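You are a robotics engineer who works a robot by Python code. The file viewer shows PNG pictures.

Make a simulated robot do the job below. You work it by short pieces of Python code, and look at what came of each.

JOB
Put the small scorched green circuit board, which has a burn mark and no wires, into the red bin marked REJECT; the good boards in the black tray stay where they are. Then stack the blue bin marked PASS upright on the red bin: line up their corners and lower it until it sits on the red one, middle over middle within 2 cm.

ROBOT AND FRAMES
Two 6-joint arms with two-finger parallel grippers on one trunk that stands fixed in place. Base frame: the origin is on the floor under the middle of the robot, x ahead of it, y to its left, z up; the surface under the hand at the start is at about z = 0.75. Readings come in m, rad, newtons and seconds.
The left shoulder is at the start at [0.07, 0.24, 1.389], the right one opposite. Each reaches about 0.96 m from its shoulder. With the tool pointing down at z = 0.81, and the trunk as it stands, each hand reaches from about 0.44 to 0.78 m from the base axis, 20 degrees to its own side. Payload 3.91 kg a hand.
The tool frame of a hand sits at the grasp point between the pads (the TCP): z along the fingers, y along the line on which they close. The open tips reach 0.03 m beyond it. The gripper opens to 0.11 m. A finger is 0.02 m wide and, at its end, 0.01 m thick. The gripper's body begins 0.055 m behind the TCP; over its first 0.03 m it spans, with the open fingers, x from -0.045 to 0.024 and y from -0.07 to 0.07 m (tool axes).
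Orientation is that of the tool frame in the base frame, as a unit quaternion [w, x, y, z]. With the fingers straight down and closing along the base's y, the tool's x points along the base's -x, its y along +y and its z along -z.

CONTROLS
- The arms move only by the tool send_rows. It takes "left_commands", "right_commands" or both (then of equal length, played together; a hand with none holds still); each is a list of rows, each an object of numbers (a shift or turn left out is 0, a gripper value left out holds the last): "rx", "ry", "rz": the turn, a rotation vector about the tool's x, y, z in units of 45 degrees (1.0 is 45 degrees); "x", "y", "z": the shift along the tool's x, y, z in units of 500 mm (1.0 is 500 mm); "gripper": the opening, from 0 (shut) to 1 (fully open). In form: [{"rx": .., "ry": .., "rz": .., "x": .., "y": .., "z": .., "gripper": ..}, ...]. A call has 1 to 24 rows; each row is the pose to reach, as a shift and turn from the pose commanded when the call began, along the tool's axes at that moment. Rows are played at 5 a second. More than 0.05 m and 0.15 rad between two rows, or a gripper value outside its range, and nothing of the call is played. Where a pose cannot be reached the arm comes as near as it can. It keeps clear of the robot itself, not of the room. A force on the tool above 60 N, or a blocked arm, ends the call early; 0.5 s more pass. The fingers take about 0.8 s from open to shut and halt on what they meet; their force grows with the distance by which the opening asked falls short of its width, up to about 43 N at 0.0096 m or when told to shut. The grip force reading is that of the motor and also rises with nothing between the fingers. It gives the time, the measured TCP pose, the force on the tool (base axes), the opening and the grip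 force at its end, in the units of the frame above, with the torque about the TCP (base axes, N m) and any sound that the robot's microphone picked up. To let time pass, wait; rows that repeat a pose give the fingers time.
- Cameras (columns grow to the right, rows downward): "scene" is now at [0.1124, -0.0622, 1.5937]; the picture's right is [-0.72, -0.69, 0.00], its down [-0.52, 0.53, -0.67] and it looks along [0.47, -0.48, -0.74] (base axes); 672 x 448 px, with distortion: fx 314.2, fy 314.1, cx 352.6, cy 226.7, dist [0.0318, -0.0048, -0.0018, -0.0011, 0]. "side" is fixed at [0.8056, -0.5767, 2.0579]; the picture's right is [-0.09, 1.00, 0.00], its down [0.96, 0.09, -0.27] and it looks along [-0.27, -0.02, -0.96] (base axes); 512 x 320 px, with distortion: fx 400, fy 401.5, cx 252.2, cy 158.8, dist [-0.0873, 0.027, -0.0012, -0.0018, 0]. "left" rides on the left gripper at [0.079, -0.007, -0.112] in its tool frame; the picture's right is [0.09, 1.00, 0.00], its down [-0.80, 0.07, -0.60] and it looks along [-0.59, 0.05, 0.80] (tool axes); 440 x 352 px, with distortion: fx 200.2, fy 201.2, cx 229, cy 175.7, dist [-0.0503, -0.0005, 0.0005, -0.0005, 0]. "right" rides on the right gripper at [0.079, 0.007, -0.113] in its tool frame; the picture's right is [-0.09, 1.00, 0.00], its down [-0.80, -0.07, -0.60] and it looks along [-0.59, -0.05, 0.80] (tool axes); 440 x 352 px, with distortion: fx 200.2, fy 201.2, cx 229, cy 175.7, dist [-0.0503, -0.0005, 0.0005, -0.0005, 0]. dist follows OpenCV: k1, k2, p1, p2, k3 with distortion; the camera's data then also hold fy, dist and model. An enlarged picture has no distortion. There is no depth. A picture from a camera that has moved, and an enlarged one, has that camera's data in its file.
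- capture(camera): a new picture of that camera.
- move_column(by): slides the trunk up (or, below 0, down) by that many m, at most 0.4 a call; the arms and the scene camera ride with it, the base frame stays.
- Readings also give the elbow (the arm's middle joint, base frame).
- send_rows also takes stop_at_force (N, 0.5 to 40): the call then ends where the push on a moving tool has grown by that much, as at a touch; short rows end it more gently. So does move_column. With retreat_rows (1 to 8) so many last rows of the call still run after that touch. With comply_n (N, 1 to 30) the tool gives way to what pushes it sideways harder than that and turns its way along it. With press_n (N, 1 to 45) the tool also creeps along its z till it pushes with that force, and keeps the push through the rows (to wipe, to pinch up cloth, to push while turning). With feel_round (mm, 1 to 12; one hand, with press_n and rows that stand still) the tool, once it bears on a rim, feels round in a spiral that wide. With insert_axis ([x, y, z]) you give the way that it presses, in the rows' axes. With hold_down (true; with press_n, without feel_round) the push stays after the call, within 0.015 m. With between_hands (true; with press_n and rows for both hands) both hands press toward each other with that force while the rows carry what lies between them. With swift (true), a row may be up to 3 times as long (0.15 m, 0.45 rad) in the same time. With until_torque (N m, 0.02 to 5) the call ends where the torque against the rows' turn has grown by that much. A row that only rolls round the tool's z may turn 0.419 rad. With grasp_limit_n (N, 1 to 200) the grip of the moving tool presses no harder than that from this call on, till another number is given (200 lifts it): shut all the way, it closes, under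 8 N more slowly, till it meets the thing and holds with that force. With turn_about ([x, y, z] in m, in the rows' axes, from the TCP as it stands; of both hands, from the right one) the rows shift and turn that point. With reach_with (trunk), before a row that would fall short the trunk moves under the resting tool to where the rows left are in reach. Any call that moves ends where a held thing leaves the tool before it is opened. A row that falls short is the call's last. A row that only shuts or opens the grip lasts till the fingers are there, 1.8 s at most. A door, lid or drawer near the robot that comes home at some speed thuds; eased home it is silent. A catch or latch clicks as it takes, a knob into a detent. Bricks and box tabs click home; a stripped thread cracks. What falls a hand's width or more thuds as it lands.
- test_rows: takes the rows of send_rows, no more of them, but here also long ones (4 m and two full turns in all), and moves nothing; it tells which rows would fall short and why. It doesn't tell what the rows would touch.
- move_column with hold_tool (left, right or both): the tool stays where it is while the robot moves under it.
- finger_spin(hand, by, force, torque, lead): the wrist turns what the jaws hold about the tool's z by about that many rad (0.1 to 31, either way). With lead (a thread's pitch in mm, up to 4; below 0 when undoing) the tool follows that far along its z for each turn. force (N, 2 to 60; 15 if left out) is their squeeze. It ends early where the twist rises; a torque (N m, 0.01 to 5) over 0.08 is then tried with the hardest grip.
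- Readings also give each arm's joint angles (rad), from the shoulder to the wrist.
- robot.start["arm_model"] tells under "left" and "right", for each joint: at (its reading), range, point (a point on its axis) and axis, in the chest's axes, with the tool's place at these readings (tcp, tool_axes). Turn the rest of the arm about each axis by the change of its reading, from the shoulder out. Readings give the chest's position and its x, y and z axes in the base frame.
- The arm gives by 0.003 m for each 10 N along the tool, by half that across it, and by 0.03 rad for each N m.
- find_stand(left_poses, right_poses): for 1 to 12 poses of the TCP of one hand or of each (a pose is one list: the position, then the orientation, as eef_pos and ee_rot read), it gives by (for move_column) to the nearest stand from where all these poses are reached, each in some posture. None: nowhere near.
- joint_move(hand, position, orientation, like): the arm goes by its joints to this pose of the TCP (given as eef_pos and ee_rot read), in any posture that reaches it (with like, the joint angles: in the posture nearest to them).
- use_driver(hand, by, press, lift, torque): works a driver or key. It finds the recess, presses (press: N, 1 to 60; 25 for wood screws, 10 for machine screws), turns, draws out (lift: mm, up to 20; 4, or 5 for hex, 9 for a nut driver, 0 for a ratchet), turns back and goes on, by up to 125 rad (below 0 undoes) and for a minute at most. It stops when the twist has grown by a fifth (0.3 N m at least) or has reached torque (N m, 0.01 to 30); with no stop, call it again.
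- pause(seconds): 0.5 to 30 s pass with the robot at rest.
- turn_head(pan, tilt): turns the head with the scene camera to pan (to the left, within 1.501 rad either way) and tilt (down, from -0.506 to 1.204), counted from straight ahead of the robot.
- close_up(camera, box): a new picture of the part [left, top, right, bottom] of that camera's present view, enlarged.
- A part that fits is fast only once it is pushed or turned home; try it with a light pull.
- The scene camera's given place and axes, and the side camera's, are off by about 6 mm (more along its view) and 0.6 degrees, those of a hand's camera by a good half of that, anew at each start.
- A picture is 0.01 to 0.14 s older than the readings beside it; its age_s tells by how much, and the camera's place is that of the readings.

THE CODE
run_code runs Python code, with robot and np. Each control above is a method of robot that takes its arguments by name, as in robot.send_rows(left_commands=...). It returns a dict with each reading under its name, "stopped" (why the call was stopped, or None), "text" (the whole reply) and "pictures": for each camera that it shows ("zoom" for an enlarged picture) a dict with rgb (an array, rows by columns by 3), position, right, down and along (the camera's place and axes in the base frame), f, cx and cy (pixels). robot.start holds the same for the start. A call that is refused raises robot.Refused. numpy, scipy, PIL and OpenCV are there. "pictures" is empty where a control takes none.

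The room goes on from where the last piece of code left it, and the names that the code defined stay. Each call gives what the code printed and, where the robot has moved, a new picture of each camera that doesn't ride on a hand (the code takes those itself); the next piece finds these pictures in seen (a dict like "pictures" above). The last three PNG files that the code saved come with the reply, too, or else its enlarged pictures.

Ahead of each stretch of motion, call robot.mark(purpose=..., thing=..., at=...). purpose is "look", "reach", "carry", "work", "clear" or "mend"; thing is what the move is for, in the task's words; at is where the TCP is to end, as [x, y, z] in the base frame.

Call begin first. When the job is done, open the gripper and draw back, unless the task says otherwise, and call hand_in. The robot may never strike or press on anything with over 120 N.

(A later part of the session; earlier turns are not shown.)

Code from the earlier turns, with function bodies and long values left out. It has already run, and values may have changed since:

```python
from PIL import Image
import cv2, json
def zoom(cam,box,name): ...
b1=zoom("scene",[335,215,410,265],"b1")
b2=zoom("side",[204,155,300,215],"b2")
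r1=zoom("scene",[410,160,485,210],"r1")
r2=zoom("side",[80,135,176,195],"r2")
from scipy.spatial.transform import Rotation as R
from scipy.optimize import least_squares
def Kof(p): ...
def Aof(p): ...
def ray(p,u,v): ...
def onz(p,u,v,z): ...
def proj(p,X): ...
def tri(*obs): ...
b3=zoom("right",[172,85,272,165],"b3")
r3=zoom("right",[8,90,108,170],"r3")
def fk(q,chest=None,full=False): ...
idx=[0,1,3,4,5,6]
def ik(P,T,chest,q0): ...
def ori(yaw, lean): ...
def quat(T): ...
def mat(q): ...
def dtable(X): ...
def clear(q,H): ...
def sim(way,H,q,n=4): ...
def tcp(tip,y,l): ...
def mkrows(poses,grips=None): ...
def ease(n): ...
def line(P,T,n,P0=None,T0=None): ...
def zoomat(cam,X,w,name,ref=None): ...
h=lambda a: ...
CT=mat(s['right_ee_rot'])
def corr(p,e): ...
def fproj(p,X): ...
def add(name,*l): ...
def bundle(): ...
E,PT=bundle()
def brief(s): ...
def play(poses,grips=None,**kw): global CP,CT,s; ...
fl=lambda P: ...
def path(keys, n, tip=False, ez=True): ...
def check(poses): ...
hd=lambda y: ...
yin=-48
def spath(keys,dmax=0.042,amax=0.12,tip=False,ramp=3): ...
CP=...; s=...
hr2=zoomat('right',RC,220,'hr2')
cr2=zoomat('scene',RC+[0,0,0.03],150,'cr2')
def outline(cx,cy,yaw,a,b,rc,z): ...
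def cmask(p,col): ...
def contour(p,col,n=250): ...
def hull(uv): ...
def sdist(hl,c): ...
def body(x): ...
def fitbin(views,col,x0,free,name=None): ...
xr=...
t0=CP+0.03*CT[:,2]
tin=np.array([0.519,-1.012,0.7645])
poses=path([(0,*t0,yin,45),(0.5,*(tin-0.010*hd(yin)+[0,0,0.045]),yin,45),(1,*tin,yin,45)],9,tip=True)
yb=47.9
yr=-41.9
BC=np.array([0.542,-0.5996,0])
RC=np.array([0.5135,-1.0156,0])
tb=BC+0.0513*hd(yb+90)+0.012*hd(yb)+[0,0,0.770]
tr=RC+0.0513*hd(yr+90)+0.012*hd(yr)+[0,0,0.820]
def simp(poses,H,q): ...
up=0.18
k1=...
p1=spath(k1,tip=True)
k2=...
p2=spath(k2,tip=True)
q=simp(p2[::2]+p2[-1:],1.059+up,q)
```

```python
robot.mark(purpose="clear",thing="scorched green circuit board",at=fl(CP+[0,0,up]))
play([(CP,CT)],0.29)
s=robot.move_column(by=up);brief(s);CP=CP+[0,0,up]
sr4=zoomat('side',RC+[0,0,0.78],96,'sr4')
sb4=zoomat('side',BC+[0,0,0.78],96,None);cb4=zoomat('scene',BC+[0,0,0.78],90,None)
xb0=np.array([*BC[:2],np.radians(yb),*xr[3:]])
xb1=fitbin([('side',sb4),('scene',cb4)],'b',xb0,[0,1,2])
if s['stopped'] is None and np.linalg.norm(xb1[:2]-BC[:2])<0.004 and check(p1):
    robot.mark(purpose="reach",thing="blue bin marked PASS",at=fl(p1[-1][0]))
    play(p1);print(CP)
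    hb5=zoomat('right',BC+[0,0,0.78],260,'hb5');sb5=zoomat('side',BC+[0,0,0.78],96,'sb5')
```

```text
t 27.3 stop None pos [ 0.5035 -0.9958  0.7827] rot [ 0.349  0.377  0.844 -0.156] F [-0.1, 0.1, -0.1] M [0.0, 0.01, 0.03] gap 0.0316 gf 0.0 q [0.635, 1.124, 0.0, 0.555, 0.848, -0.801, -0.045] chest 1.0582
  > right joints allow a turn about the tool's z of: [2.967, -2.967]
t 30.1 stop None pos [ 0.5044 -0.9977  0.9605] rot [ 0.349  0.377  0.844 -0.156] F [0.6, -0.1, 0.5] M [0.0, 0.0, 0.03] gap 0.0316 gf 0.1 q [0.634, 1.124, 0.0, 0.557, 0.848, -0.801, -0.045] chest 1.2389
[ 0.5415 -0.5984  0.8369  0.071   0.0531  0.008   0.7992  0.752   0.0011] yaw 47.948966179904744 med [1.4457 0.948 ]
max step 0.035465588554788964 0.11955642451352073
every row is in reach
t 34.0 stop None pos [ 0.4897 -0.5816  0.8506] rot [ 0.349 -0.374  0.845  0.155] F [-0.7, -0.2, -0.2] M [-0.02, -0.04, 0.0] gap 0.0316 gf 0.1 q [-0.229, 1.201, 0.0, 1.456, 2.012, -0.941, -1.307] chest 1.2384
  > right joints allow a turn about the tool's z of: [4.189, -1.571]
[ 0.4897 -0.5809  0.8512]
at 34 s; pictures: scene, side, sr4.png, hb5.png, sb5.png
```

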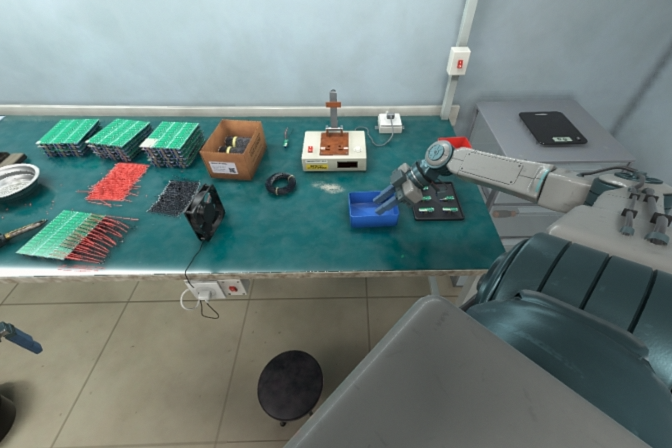

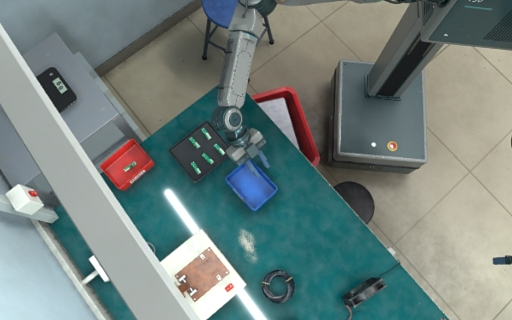

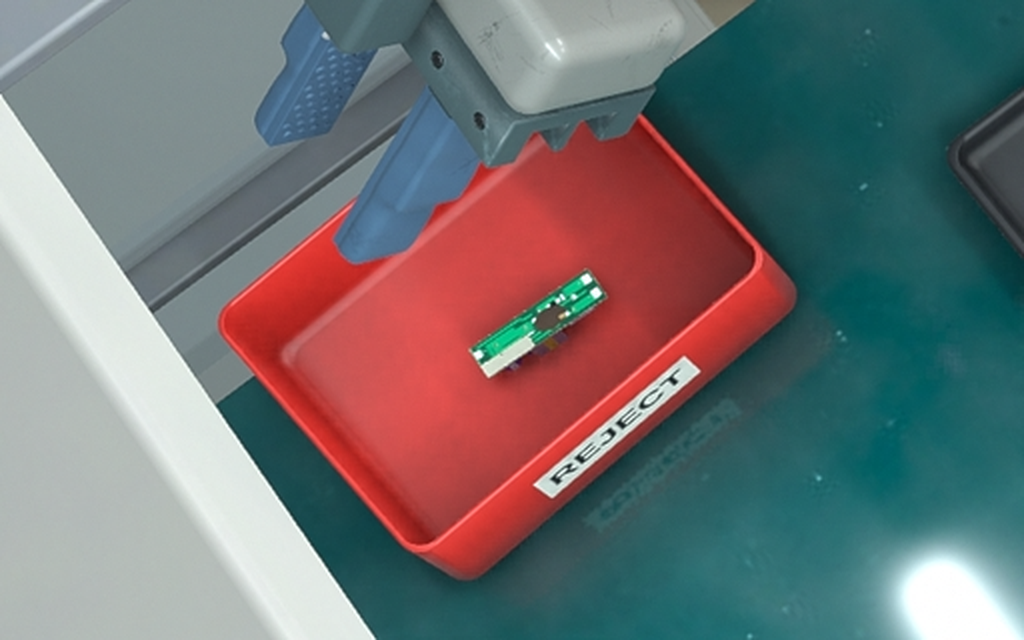

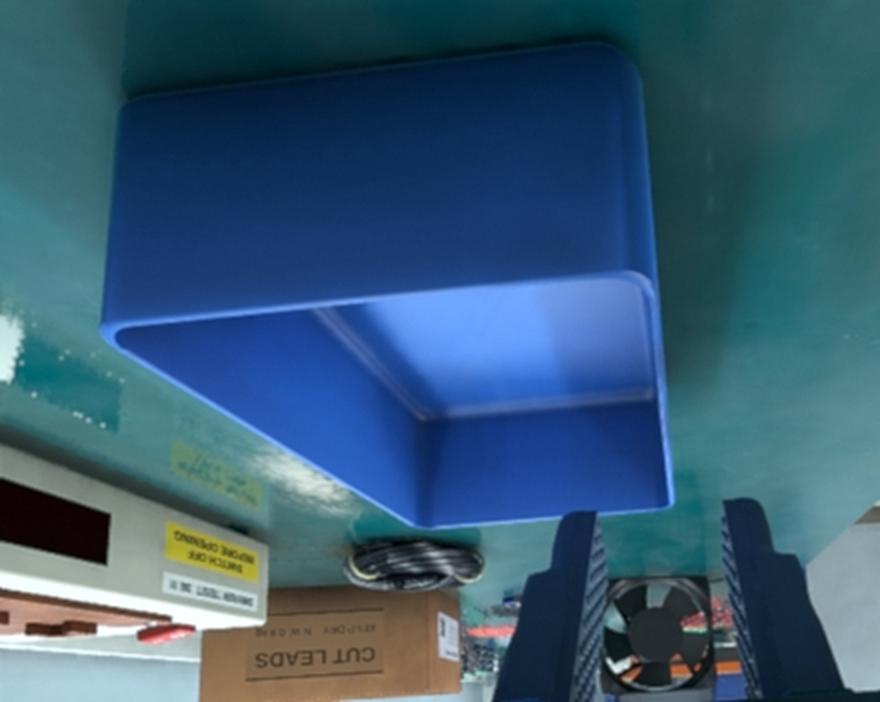

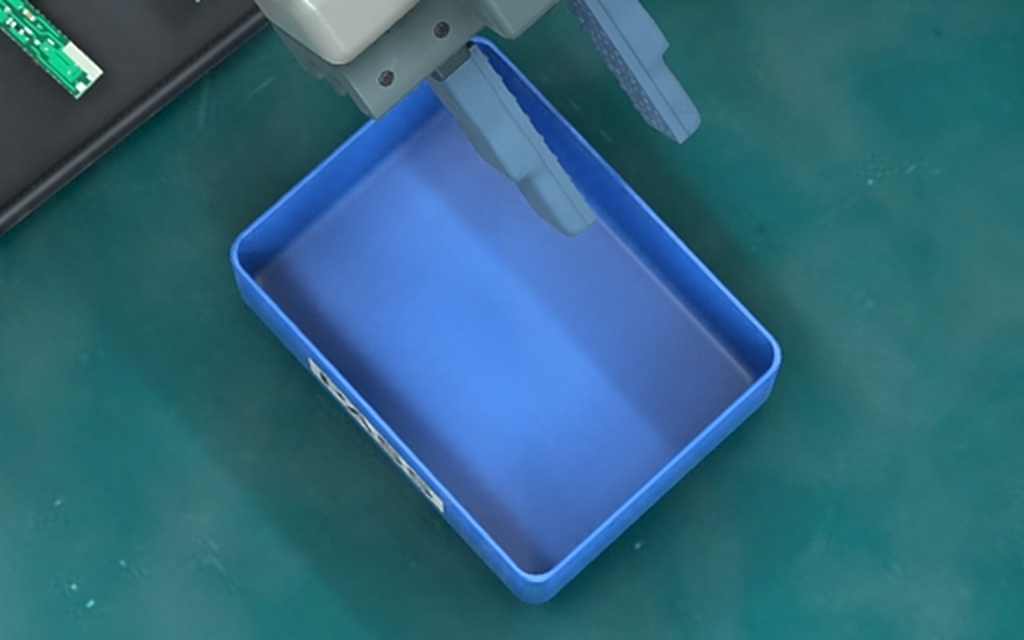

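```python
Tb=ori(yb,45);Pb=tcp(tb,yb,45)
poses=line(Pb,Tb,5)
if check(poses):
    robot.mark(purpose="reach",thing="blue bin marked PASS",at=fl(Pb))
    play(poses);print(CP)
hb6=zoomat('right',BC+[0,0,0.78],300,'hb6');sb6=zoomat('side',BC+[0,0,0.78],96,'sb6')
```

```text
max step 0.01605579264440093 2.2357177410374774e-16
every row is in reach
t 35.5 stop None pos [ 0.4989 -0.5715  0.7921] rot [ 0.349 -0.373  0.845  0.155] F [0.1, -0.2, -0.1] M [0.01, -0.01, -0.03] gap 0.0316 gf 0.0 q [-0.11, 1.007, 0.0, 1.349, 1.822, -1.03, -1.337] chest 1.2385
  > right joints allow a turn about the tool's z of: [4.363, -1.571]
[ 0.4978 -0.572   0.7912]
at 35 s; pictures: scene, side, hb6.png, sb6.png
```

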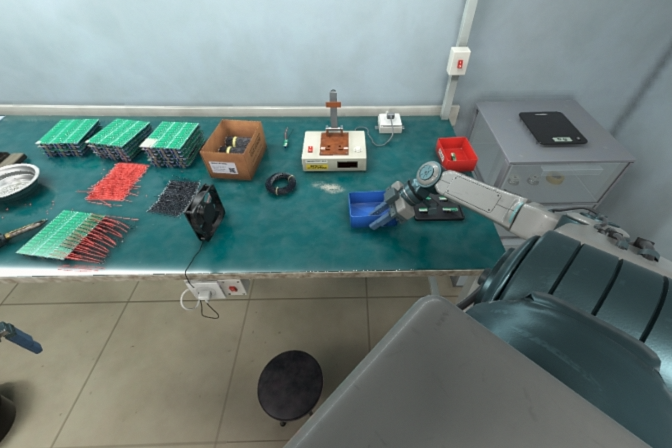

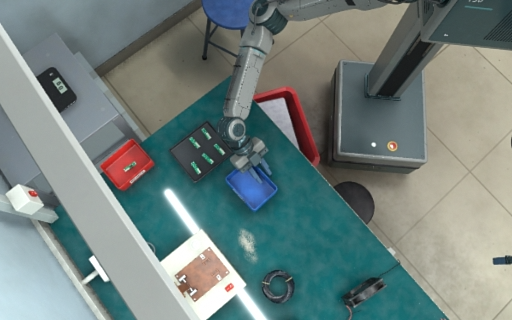

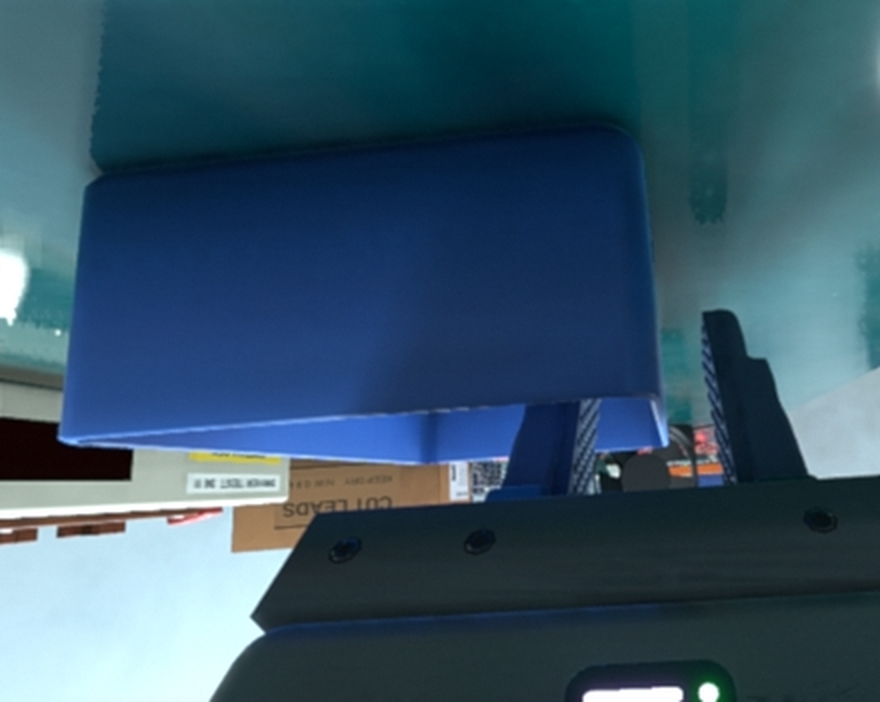

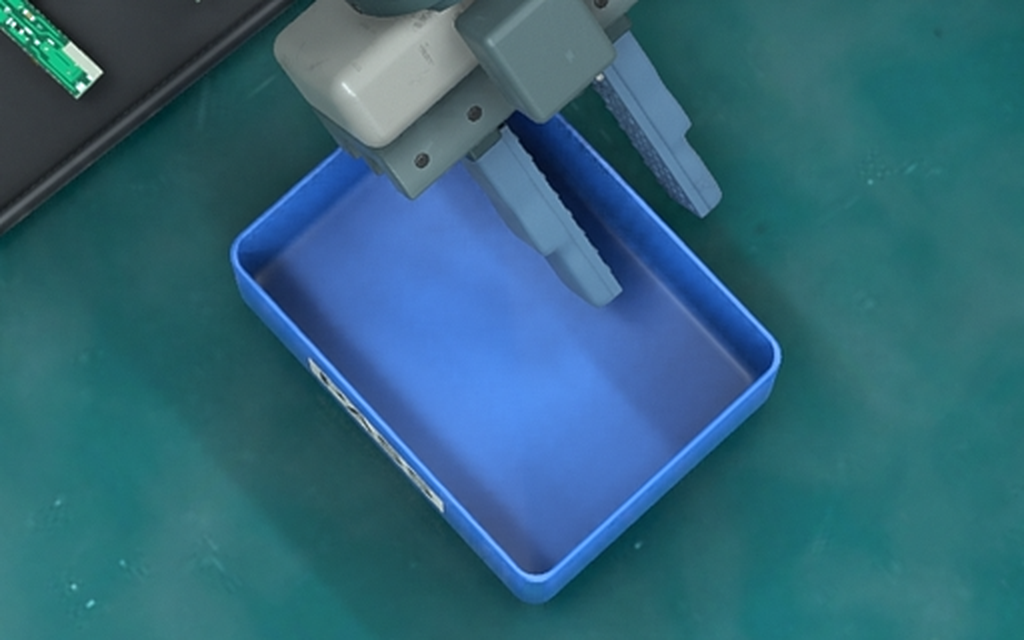

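```python
robot.mark(purpose="reach",thing="blue bin marked PASS",at=fl(CP))
play([(CP,CT)],0.0,grasp_limit_n=40);sB=s
hb7=zoomat('right',BC+[0,0,0.78],300,'hb7');sb7=zoomat('side',BC+[0,0,0.78],96,None);cb7=zoomat('scene',BC+[0,0,0.78],90,None)
hb7f=robot.capture(camera="right")["pictures"]["right"]
xb2=fitbin([('side',sb7)],'b',xb0,[0,1,2])
if s['right_finger_gap']<0.005 and np.linalg.norm(xb2[:2]-BC[:2])<0.005 and check(p2):
    robot.mark(purpose="carry",thing="blue bin marked PASS",at=fl(p2[-1][0]))
    play(p2);print(CP)
    BH=CP+0.0513*hd(yr-90)+0.009*hd(yr)-[0,0,0.011]
    hb8=zoomat('right',BH,300,'hb8');sb8=zoomat('side',RC+[0,0,0.88],128,'sb8')
```

```text
t 36.2 stop None pos [ 0.4991 -0.5716  0.7924] rot [ 0.35  -0.372  0.846  0.156] F [-0.2, 0.7, 1.1] M [-0.05, 0.0, -0.02] gap 0.0024 gf 42.8 q [-0.106, 1.005, 0.0, 1.347, 1.822, -1.031, -1.335] chest 1.2384
  > right joints allow a turn about the tool's z of: [4.363, -1.571]
[ 0.5436 -0.601   0.839   0.071   0.0531  0.008   0.7992  0.752   0.0011] yaw 48.07151487857023 med [0.9275]
max step 0.03945987346556852 0.11572905503581198
every row is in reach
t 41.6 stop None pos [ 0.5419 -0.9722  1.01  ] rot [ 0.354  0.333  0.864 -0.134] F [0.4, -0.3, -1.5] M [0.0, 0.0, 0.01] gap 0.0025 gf 42.7 q [0.73, 1.119, 0.0, 0.628, 0.829, -0.92, -0.115] chest 1.2374
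  > right joints allow a turn about the tool's z of: [3.142, -2.793]
[ 0.5409 -0.9713  1.0112]
at 42 s; pictures: scene, side, hb7.png, hb8.png, sb8.png
```

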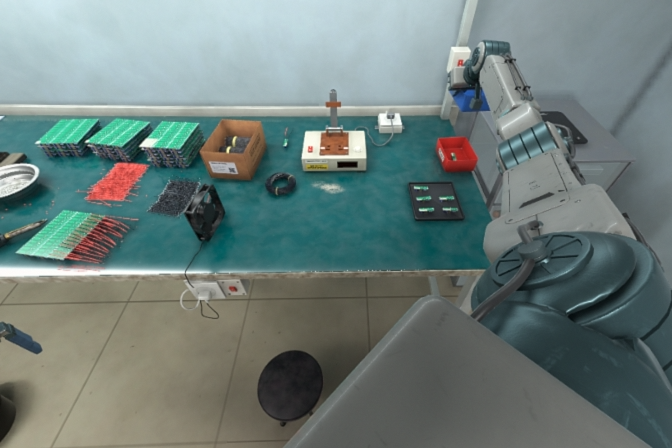

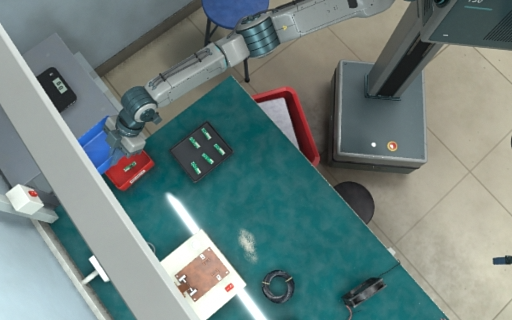

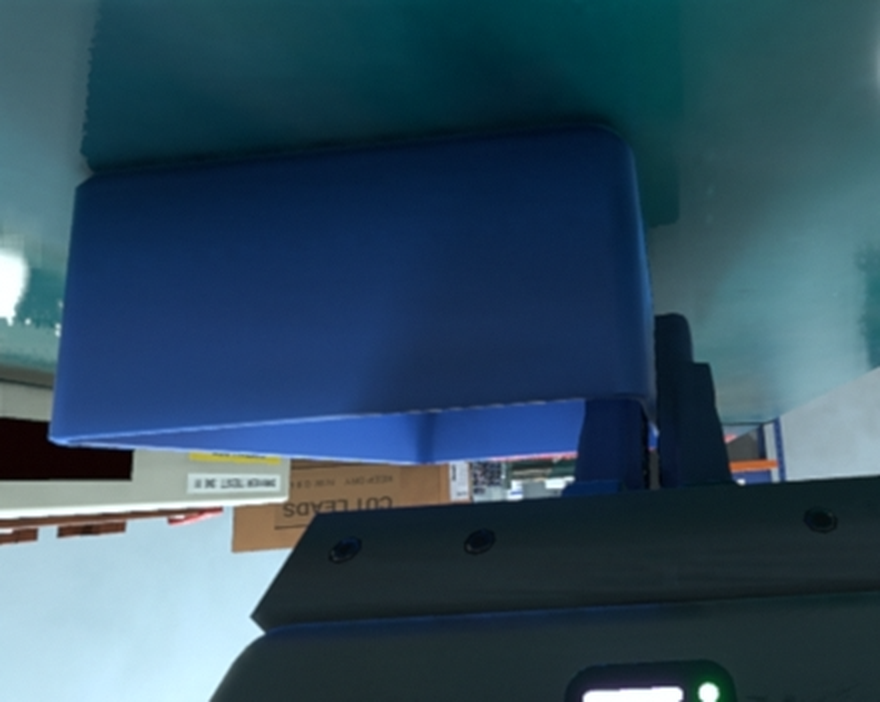

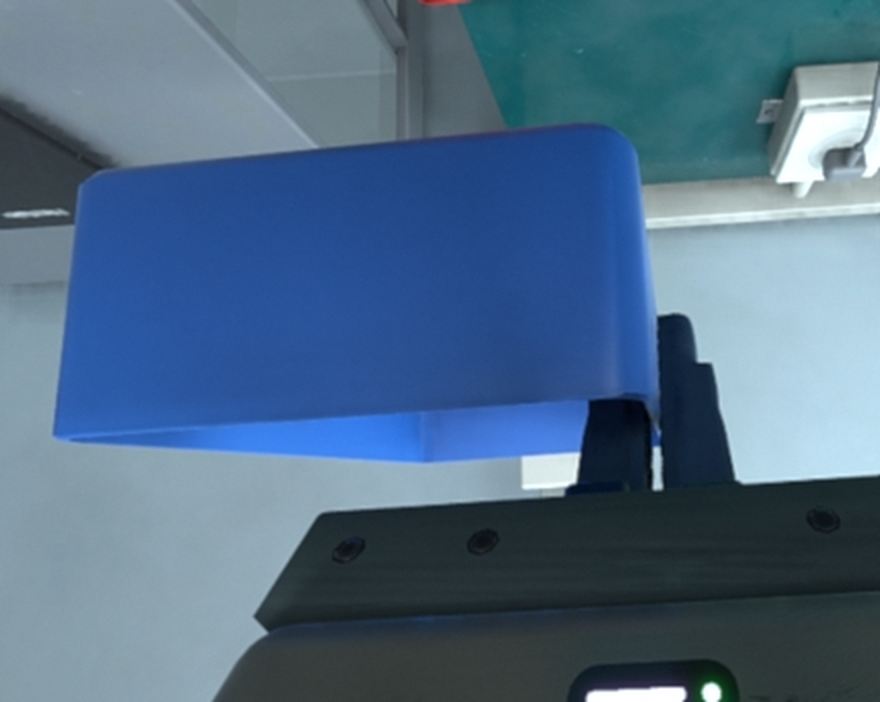

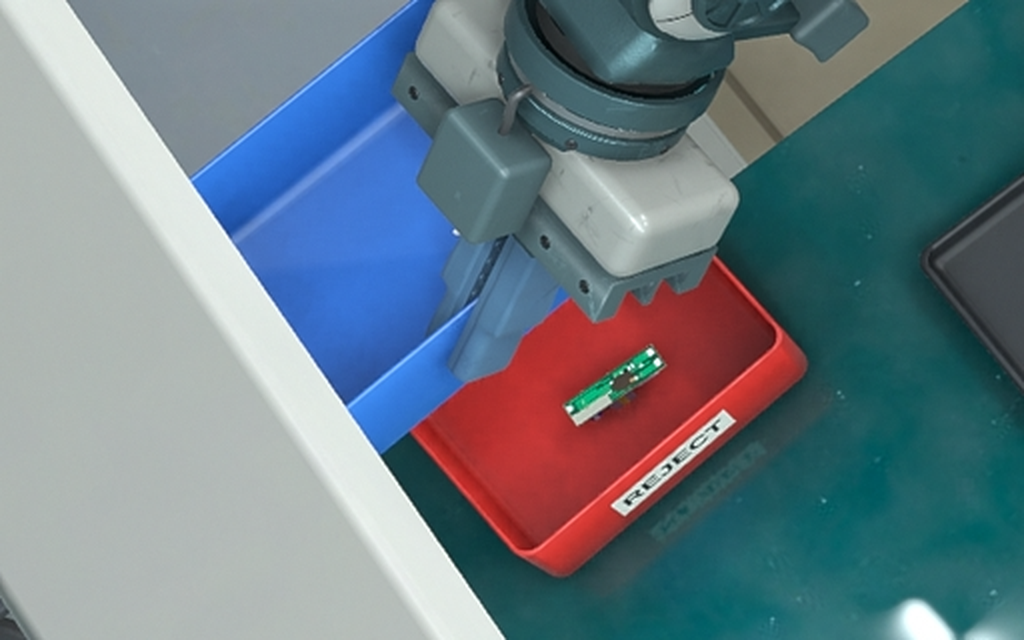

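```python
robot.mark(purpose="carry",thing="blue bin marked PASS",at=fl(CP-[0,0,0.155]))
s=robot.move_column(by=-0.155);brief(s);CP=CP-[0,0,0.155];print(CP)
hf=robot.capture(camera="right")["pictures"]["right"]
h9=zoomat('right',RC-0.07*hd(yr)+[0,0,0.805],300,'h9',hf);s9=zoomat('side',RC+[0,0,0.81],96,'s9');c9=zoomat('scene',RC+[0,0,0.81],100,'c9')
```

```text
t 44.0 stop None pos [ 0.5417 -0.9717  0.8567] rot [ 0.356  0.332  0.864 -0.134] F [0.1, 0.1, 0.7] M [0.03, -0.01, 0.0] gap 0.0025 gf 42.9 q [0.731, 1.119, 0.0, 0.63, 0.827, -0.922, -0.113] chest 1.0835
[ 0.5409 -0.9713  0.8562]
at 44 s; pictures: scene, side, h9.png, s9.png, c9.png
```

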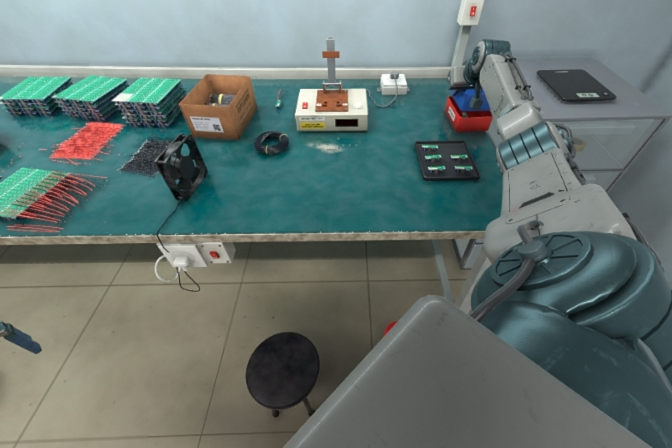

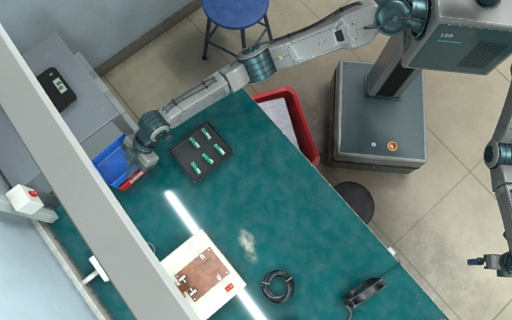

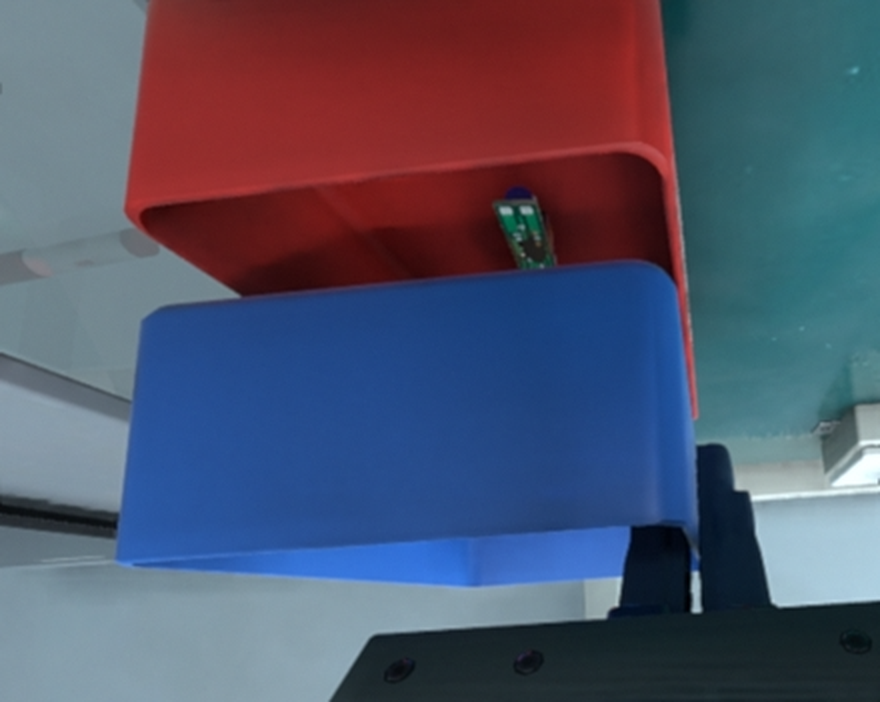

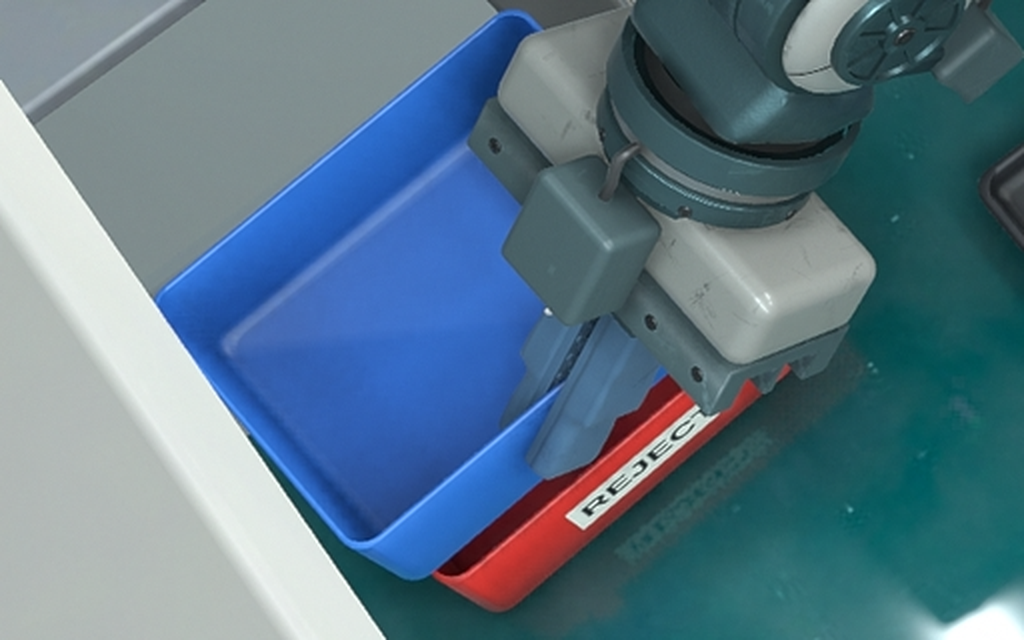

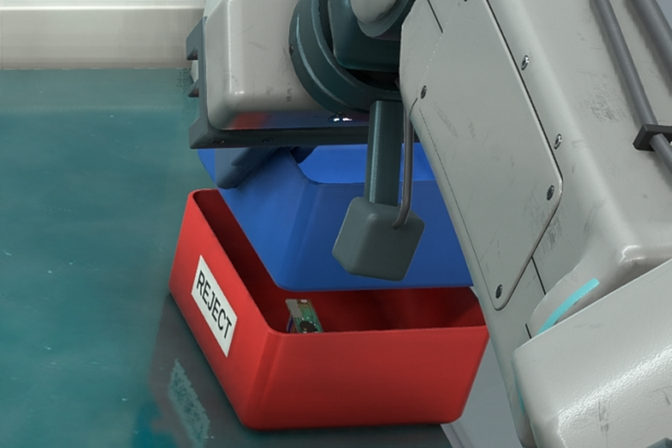

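```python
def body6(y,sh):
    a,b,rc,Hh,ch,tp=sh
    B=np.vstack([outline(0,0,0,a,b,rc,Hh),outline(0,0,0,a-tp,b-tp,rc,ch),outline(0,0,0,a-tp-ch,b-tp-ch,max(rc-ch,1e-3),0)])
    return R.from_euler('ZYX',y[3:6]).apply(B)+y[:3]
def edges(p,B,col,rng=7):
    im=cv2.GaussianBlur(p['rgb'].astype(np.float32),(0,0),0.6);hl=hull(fproj(p,B));c0=hl.mean(0);out=[];m=cmask(p,col)[::2,::2].astype(np.float32)
    cl=np.vstack([hl,hl[:1]]);L=np.r_[0,np.cumsum(np.linalg.norm(np.diff(cl,axis=0),axis=1))]
    for l in np.arange(0,L[-1]-1e-3,3.):
        i=np.searchsorted(L,l,'right')-1;e=(cl[i+1]-cl[i])/(L[i+1]-L[i]);c=cl[i]+e*(l-L[i]);n=np.array([e[1],-e[0]])
        if n@(c-c0)<0:n=-n
        t=np.arange(-rng,rng+.01,0.25);xy=(c+t[:,None]*n).astype(np.float32)
        if xy.min()<1 or xy[:,0].max()>im.shape[1]-2 or xy[:,1].max()>im.shape[0]-2: continue
        mm=cv2.remap(m,xy[None,:,0],xy[None,:,1],cv2.INTER_LINEAR)[0]
        if mm[-4:].max()>.2 or mm.max()<.9: continue
        j=np.where(mm>.5)[0][-1]
        v=cv2.remap(im,xy[None,:,0],xy[None,:,1],cv2.INTER_CUBIC)[0];g=np.linalg.norm(np.gradient(v,axis=0),axis=1)
        w=g**2*(np.abs(t-t[j])<=2);out.append(c+n*(w@t/w.sum()))
    return np.array(out)
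def fitpair(views,yR,yB,sh,name,freeshape=True):
    V=[corr(p,E[c]) for c,p in views];nv=len(V)
    x0=np.r_[yR,yB,sh,np.zeros(2*nv)];x=x0.copy()
    sig=np.r_[.003,.003,.001,.02,.002,.002,.01,.01,.01,.03,.02,.02,np.array([.001,.001,.002,.001,.001,.0007])*(1 if freeshape else .01),np.full(2*nv,2.)]
    for it in range(3):
        D=[(k,o,edges(p,body6(x[o:o+6],x[12:18]),col)) for k,p in enumerate(V) for o,col in((0,'r'),(6,'b'))];D=[d for d in D if len(d[2])]
        def f(z):
            x=x0+z*sig;Bs={o:body6(x[o:o+6],x[12:18]) for o in (0,6)}
            r=np.concatenate([sdist(hull(fproj(V[k],Bs[o])+x[18+2*k:20+2*k]),c) for k,o,c in D]);fs=(2,.7,.5)[it]
            return np.r_[np.sign(r)*fs*np.sqrt(np.log1p((r/fs)**2)),z]
        so=least_squares(f,(x-x0)/sig,max_nfev=30);x=x0+so.x*sig
    yR,yB=x[:6],x[6:12];d=R.from_euler('ZYX',yR[3:]).inv().apply(yB[:3]-yR[:3])
    print('red',yR[:3],np.degrees(yR[3:]),'blue',yB[:3],np.degrees(yB[3:]),'\nshape',x[12:18],'px',x[18:],'med',np.median(np.abs(so.fun)),'\nrel mm (along,left,up)',d*1000,'deg',np.degrees(yB[3:]-yR[3:]))
    if name:
      for k,p in enumerate(V):
        im=cv2.resize(p['rgb'],None,fx=2,fy=2,interpolation=cv2.INTER_CUBIC)
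        for o,cc in((0,(255,255,0)),(6,(255,255,255))):
            B=(fproj(p,body6(x[o:o+6],x[12:18]))+x[18+2*k:20+2*k])*2+.5
            for oo in (B[:28],hull(B)): cv2.polylines(im,[(oo*16).astype(np.int32)],True,cc,1,cv2.LINE_AA,4)
        Image.fromarray(im).save(f'{name}{k}.png')
    return x
yR0=[0.5135,-1.0156,0.75,np.radians(yr),0,0];yB0=[0.5135,-1.0156,0.8143,np.radians(yr),0,0];sh0=[0.0705,0.053,0.008,0.05,0.0015,0.0003]
X1=fitpair([('right',h9),('side',s9),('scene',c9)],yR0,yB0,sh0,'fp')
# kinematic estimate
Tg=mat(sB['right_ee_rot']);Tn=mat(s['right_ee_rot']);D_=Tn@Tg.T
print(D_@(np.array([*xb2[:2],0.75])-sB['right_eef_pos'])+s['right_eef_pos'],(R.from_matrix(D_)*R.from_euler('z',xb2[2])).as_euler('ZYX',degrees=True))
```

```text
red [ 0.5119 -1.0137  0.7506] [-41.9557   0.0815   0.0253] blue [ 0.5151 -1.0182  0.8158] [-42.1535   0.1578  -0.0665] 
shape [0.0701 0.0525 0.0073 0.0487 0.0017 0.0001] px [-0.3904  0.6875 -4.8353  1.8936 -1.5102 -2.4087] med 0.19275345587801165 
rel mm (along,left,up) [ 5.223  -1.1256 65.2009] deg [-0.1978  0.0763 -0.0919]
[ 0.5126 -1.0162  0.8142] [-41.4086   0.3588   0.0764]
at 44 s; pictures: fp0.png, fp1.png, fp2.png
```

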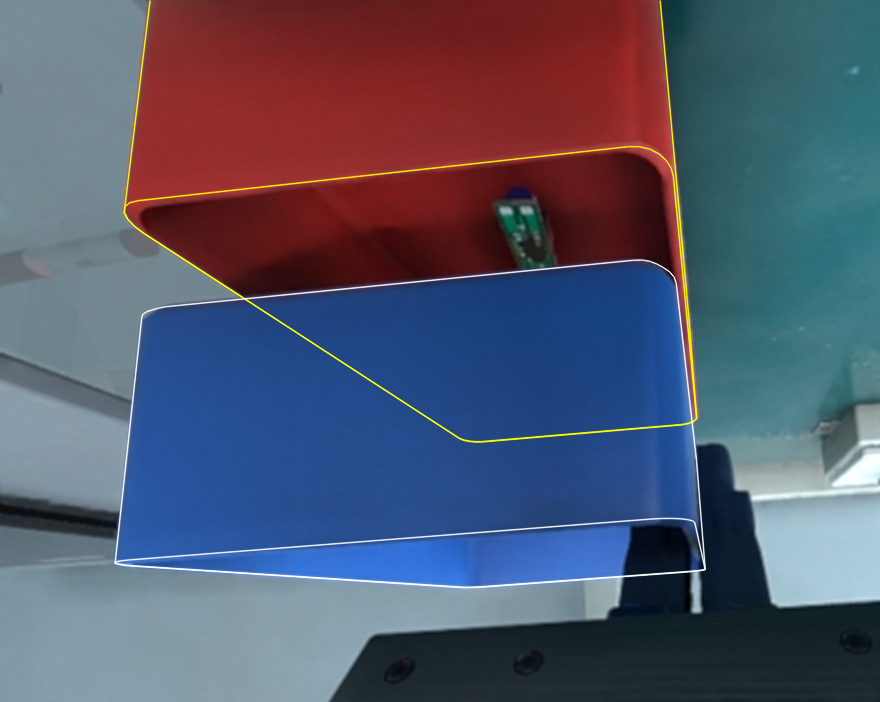

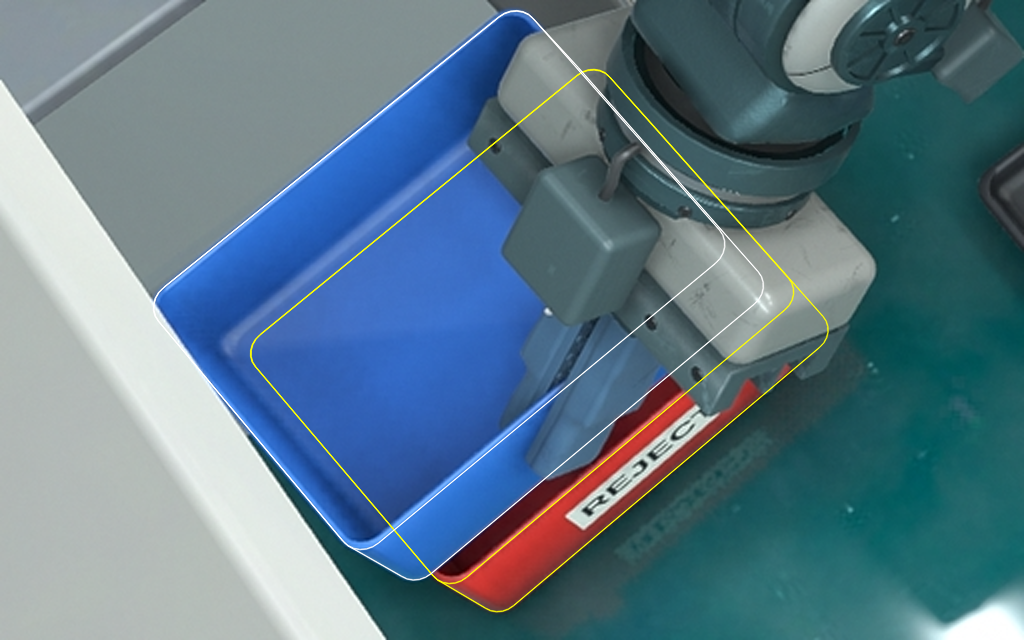

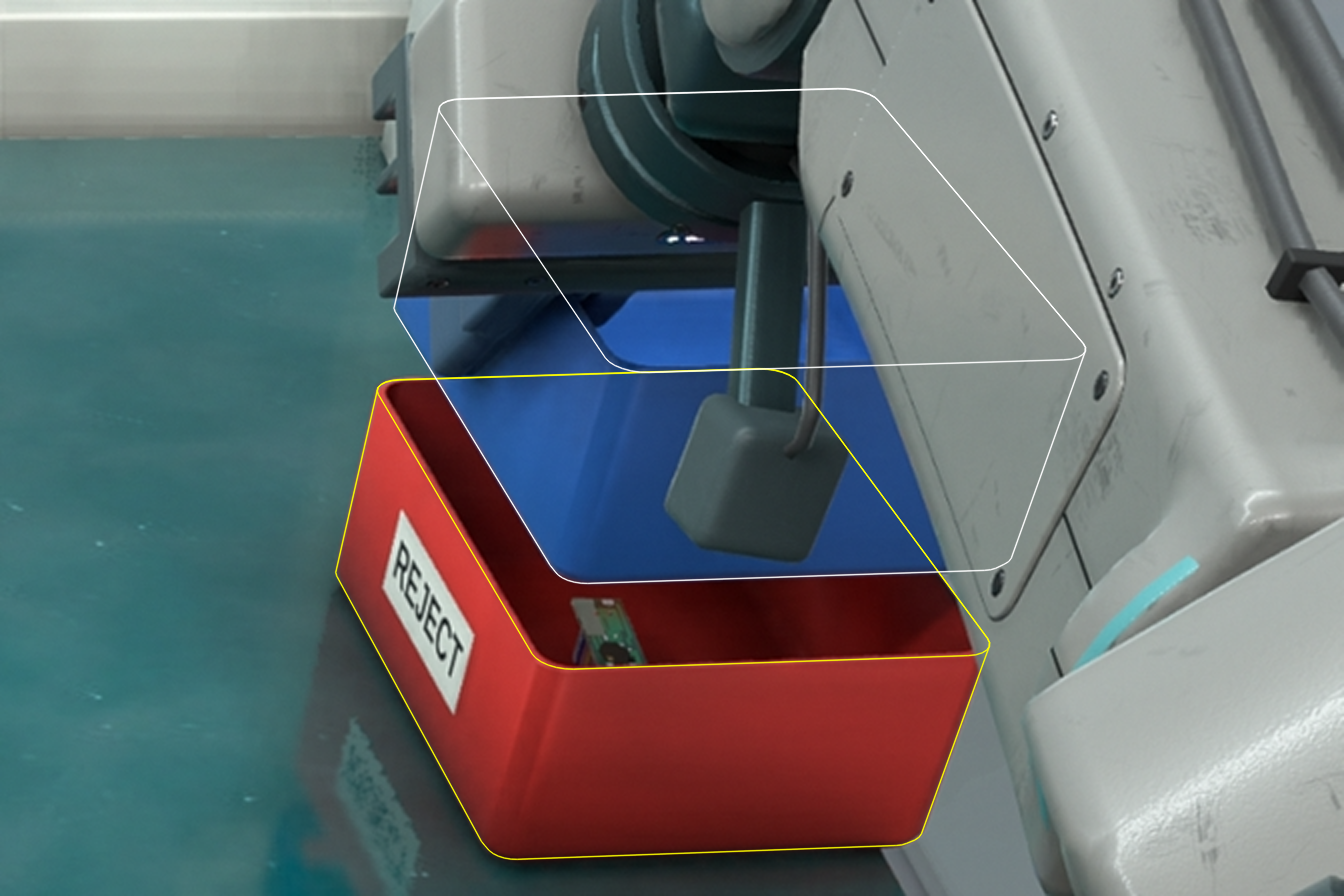

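```python
cFL=RC+0.066*hd(yr)+0.048*hd(yr+90)+[0,0,0.815];cNL=RC-0.066*hd(yr)+0.048*hd(yr+90)+[0,0,0.81];cNR=RC-0.066*hd(yr)-0.048*hd(yr+90)+[0,0,0.81]
def overlay(p,cam,x,name,off=(0,0),k=2):
    pc=corr(p,E[cam]);im=cv2.resize(p['rgb'],None,fx=k,fy=k,interpolation=cv2.INTER_CUBIC)
    for o,cc in((0,(255,255,0)),(6,(255,255,255))):
        B=(fproj(pc,body6(x[o:o+6],x[12:18]))+off)*k+(k-1)/2
        for oo in (B[:28],hull(B)): cv2.polylines(im,[(oo*16).astype(np.int32)],True,cc,1,cv2.LINE_AA,4)
    Image.fromarray(im).save(name+'.png')
s10=zoomat('side',cFL,40,None);overlay(s10,'side',X1,'s10',X1[20:22]*s10['f']/s9['f'])
h10=zoomat('right',cNR,90,'h10');h11=zoomat('right',cNL,90,'h11')
```

```text
at 44 s; pictures: s10.png, h10.png, h11.png
```

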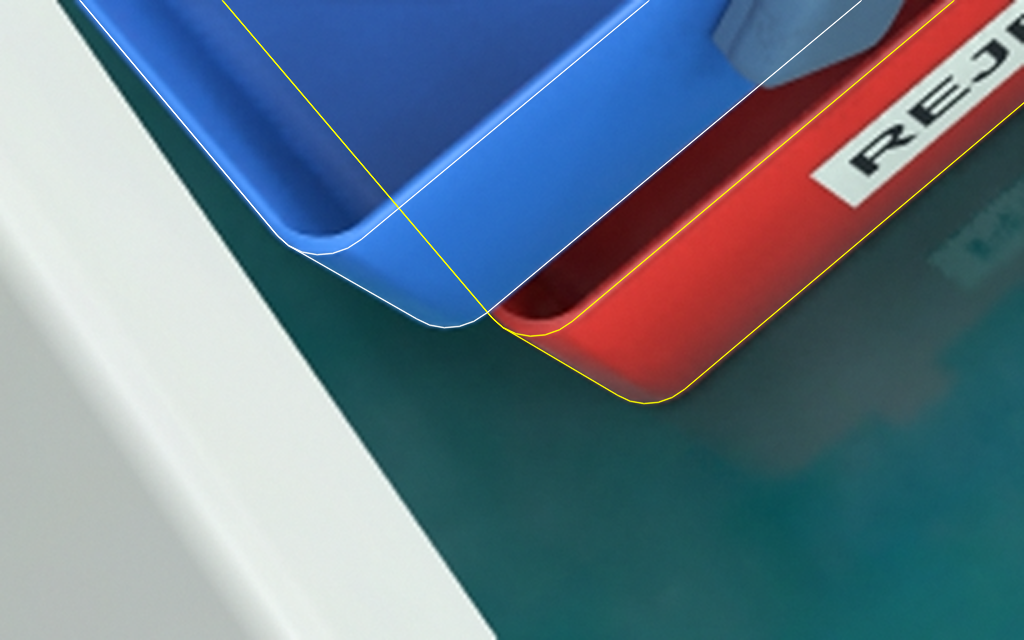

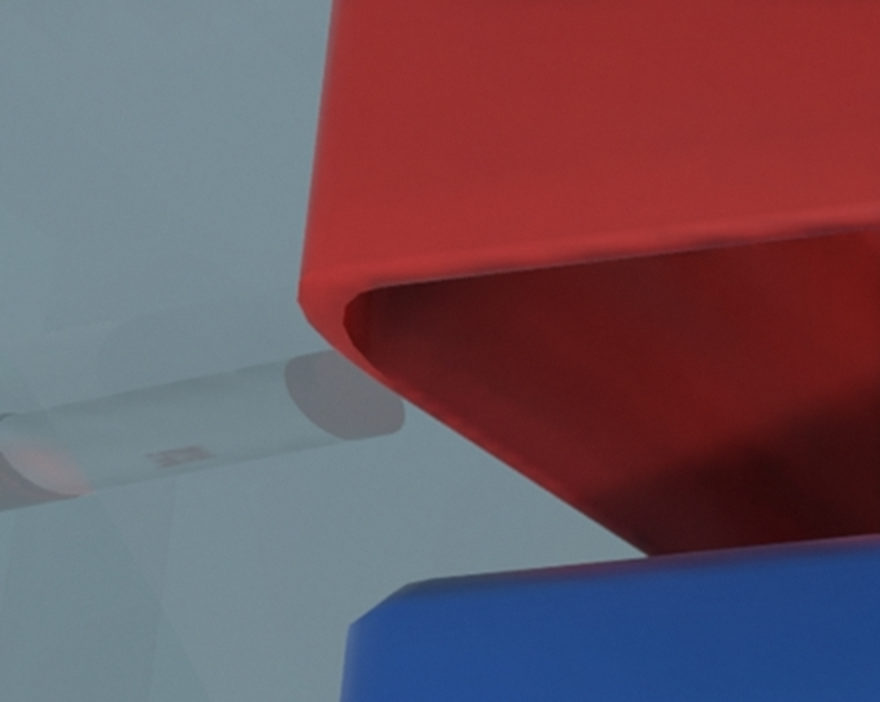

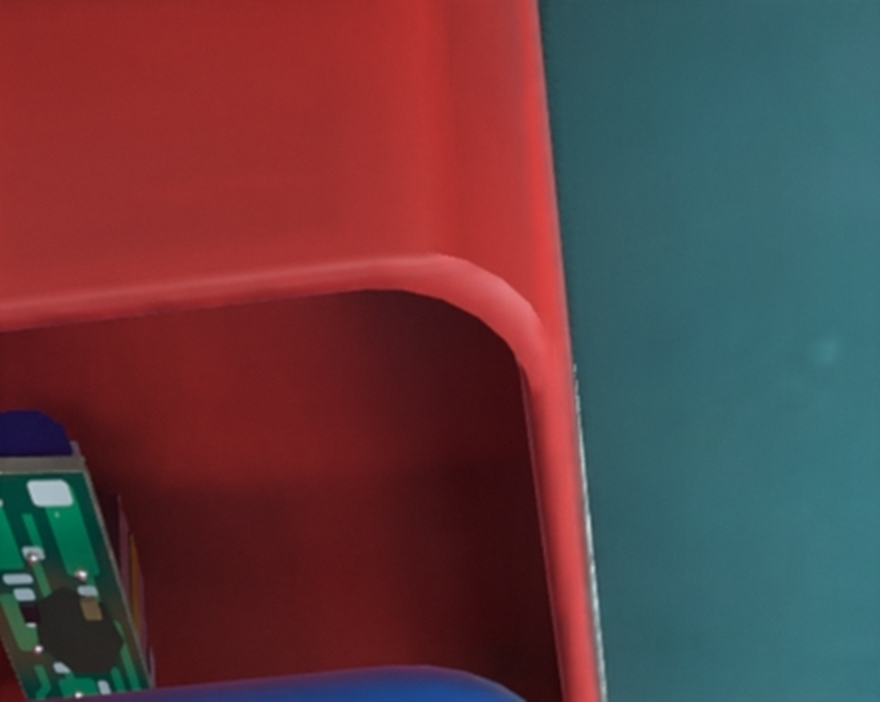

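```python
Pn=CP-0.005*hd(yr)+0.001*hd(yr+90)-[0,0,0.0115]
robot.mark(purpose="carry",thing="blue bin marked PASS",at=fl(Pn))
play(line(Pn,CT,3));print(CP)
h12=zoomat('right',RC-0.07*hd(yr)+[0,0,0.795],300,'h12');s12=zoomat('side',RC+[0,0,0.81],96,None);c12=zoomat('scene',RC+[0,0,0.81],100,'c12')
s13=zoomat('side',cFL-[0,0,0.01],40,'s13')
X2=fitpair([('right',h12),('side',s12),('scene',c12)],X1[:6],X1[:6]+[0,0,0.0535,0,0,0],X1[12:18],None)
```

```text
t 45.9 stop None pos [ 0.5393 -0.9683  0.8437] rot [ 0.355  0.332  0.864 -0.134] F [0.0, 0.0, -1.2] M [0.04, 0.03, 0.0] gap 0.0025 gf 43.1 q [0.675, 1.122, 0.0, 0.653, 0.857, -0.901, -0.093] chest 1.0835
  > right joints allow a turn about the tool's z of: [2.967, -2.793]
[ 0.5378 -0.9672  0.8447]
red [ 0.5126 -1.0136  0.7519] [-41.8751   0.0095  -0.0455] blue [ 0.5131 -1.0149  0.8029] [-41.9257   0.2472   0.0021] 
shape [0.0706 0.0527 0.0086 0.0481 0.0009 0.0001] px [-1.4141  0.6733 -4.4893  0.7755  0.0474 -1.4395] med 0.15166180040313143 
rel mm (along,left,up) [ 1.2699 -0.6626 51.0007] deg [-0.0507  0.2376  0.0476]
at 46 s; pictures: scene, side, h12.png, c12.png, s13.png
```

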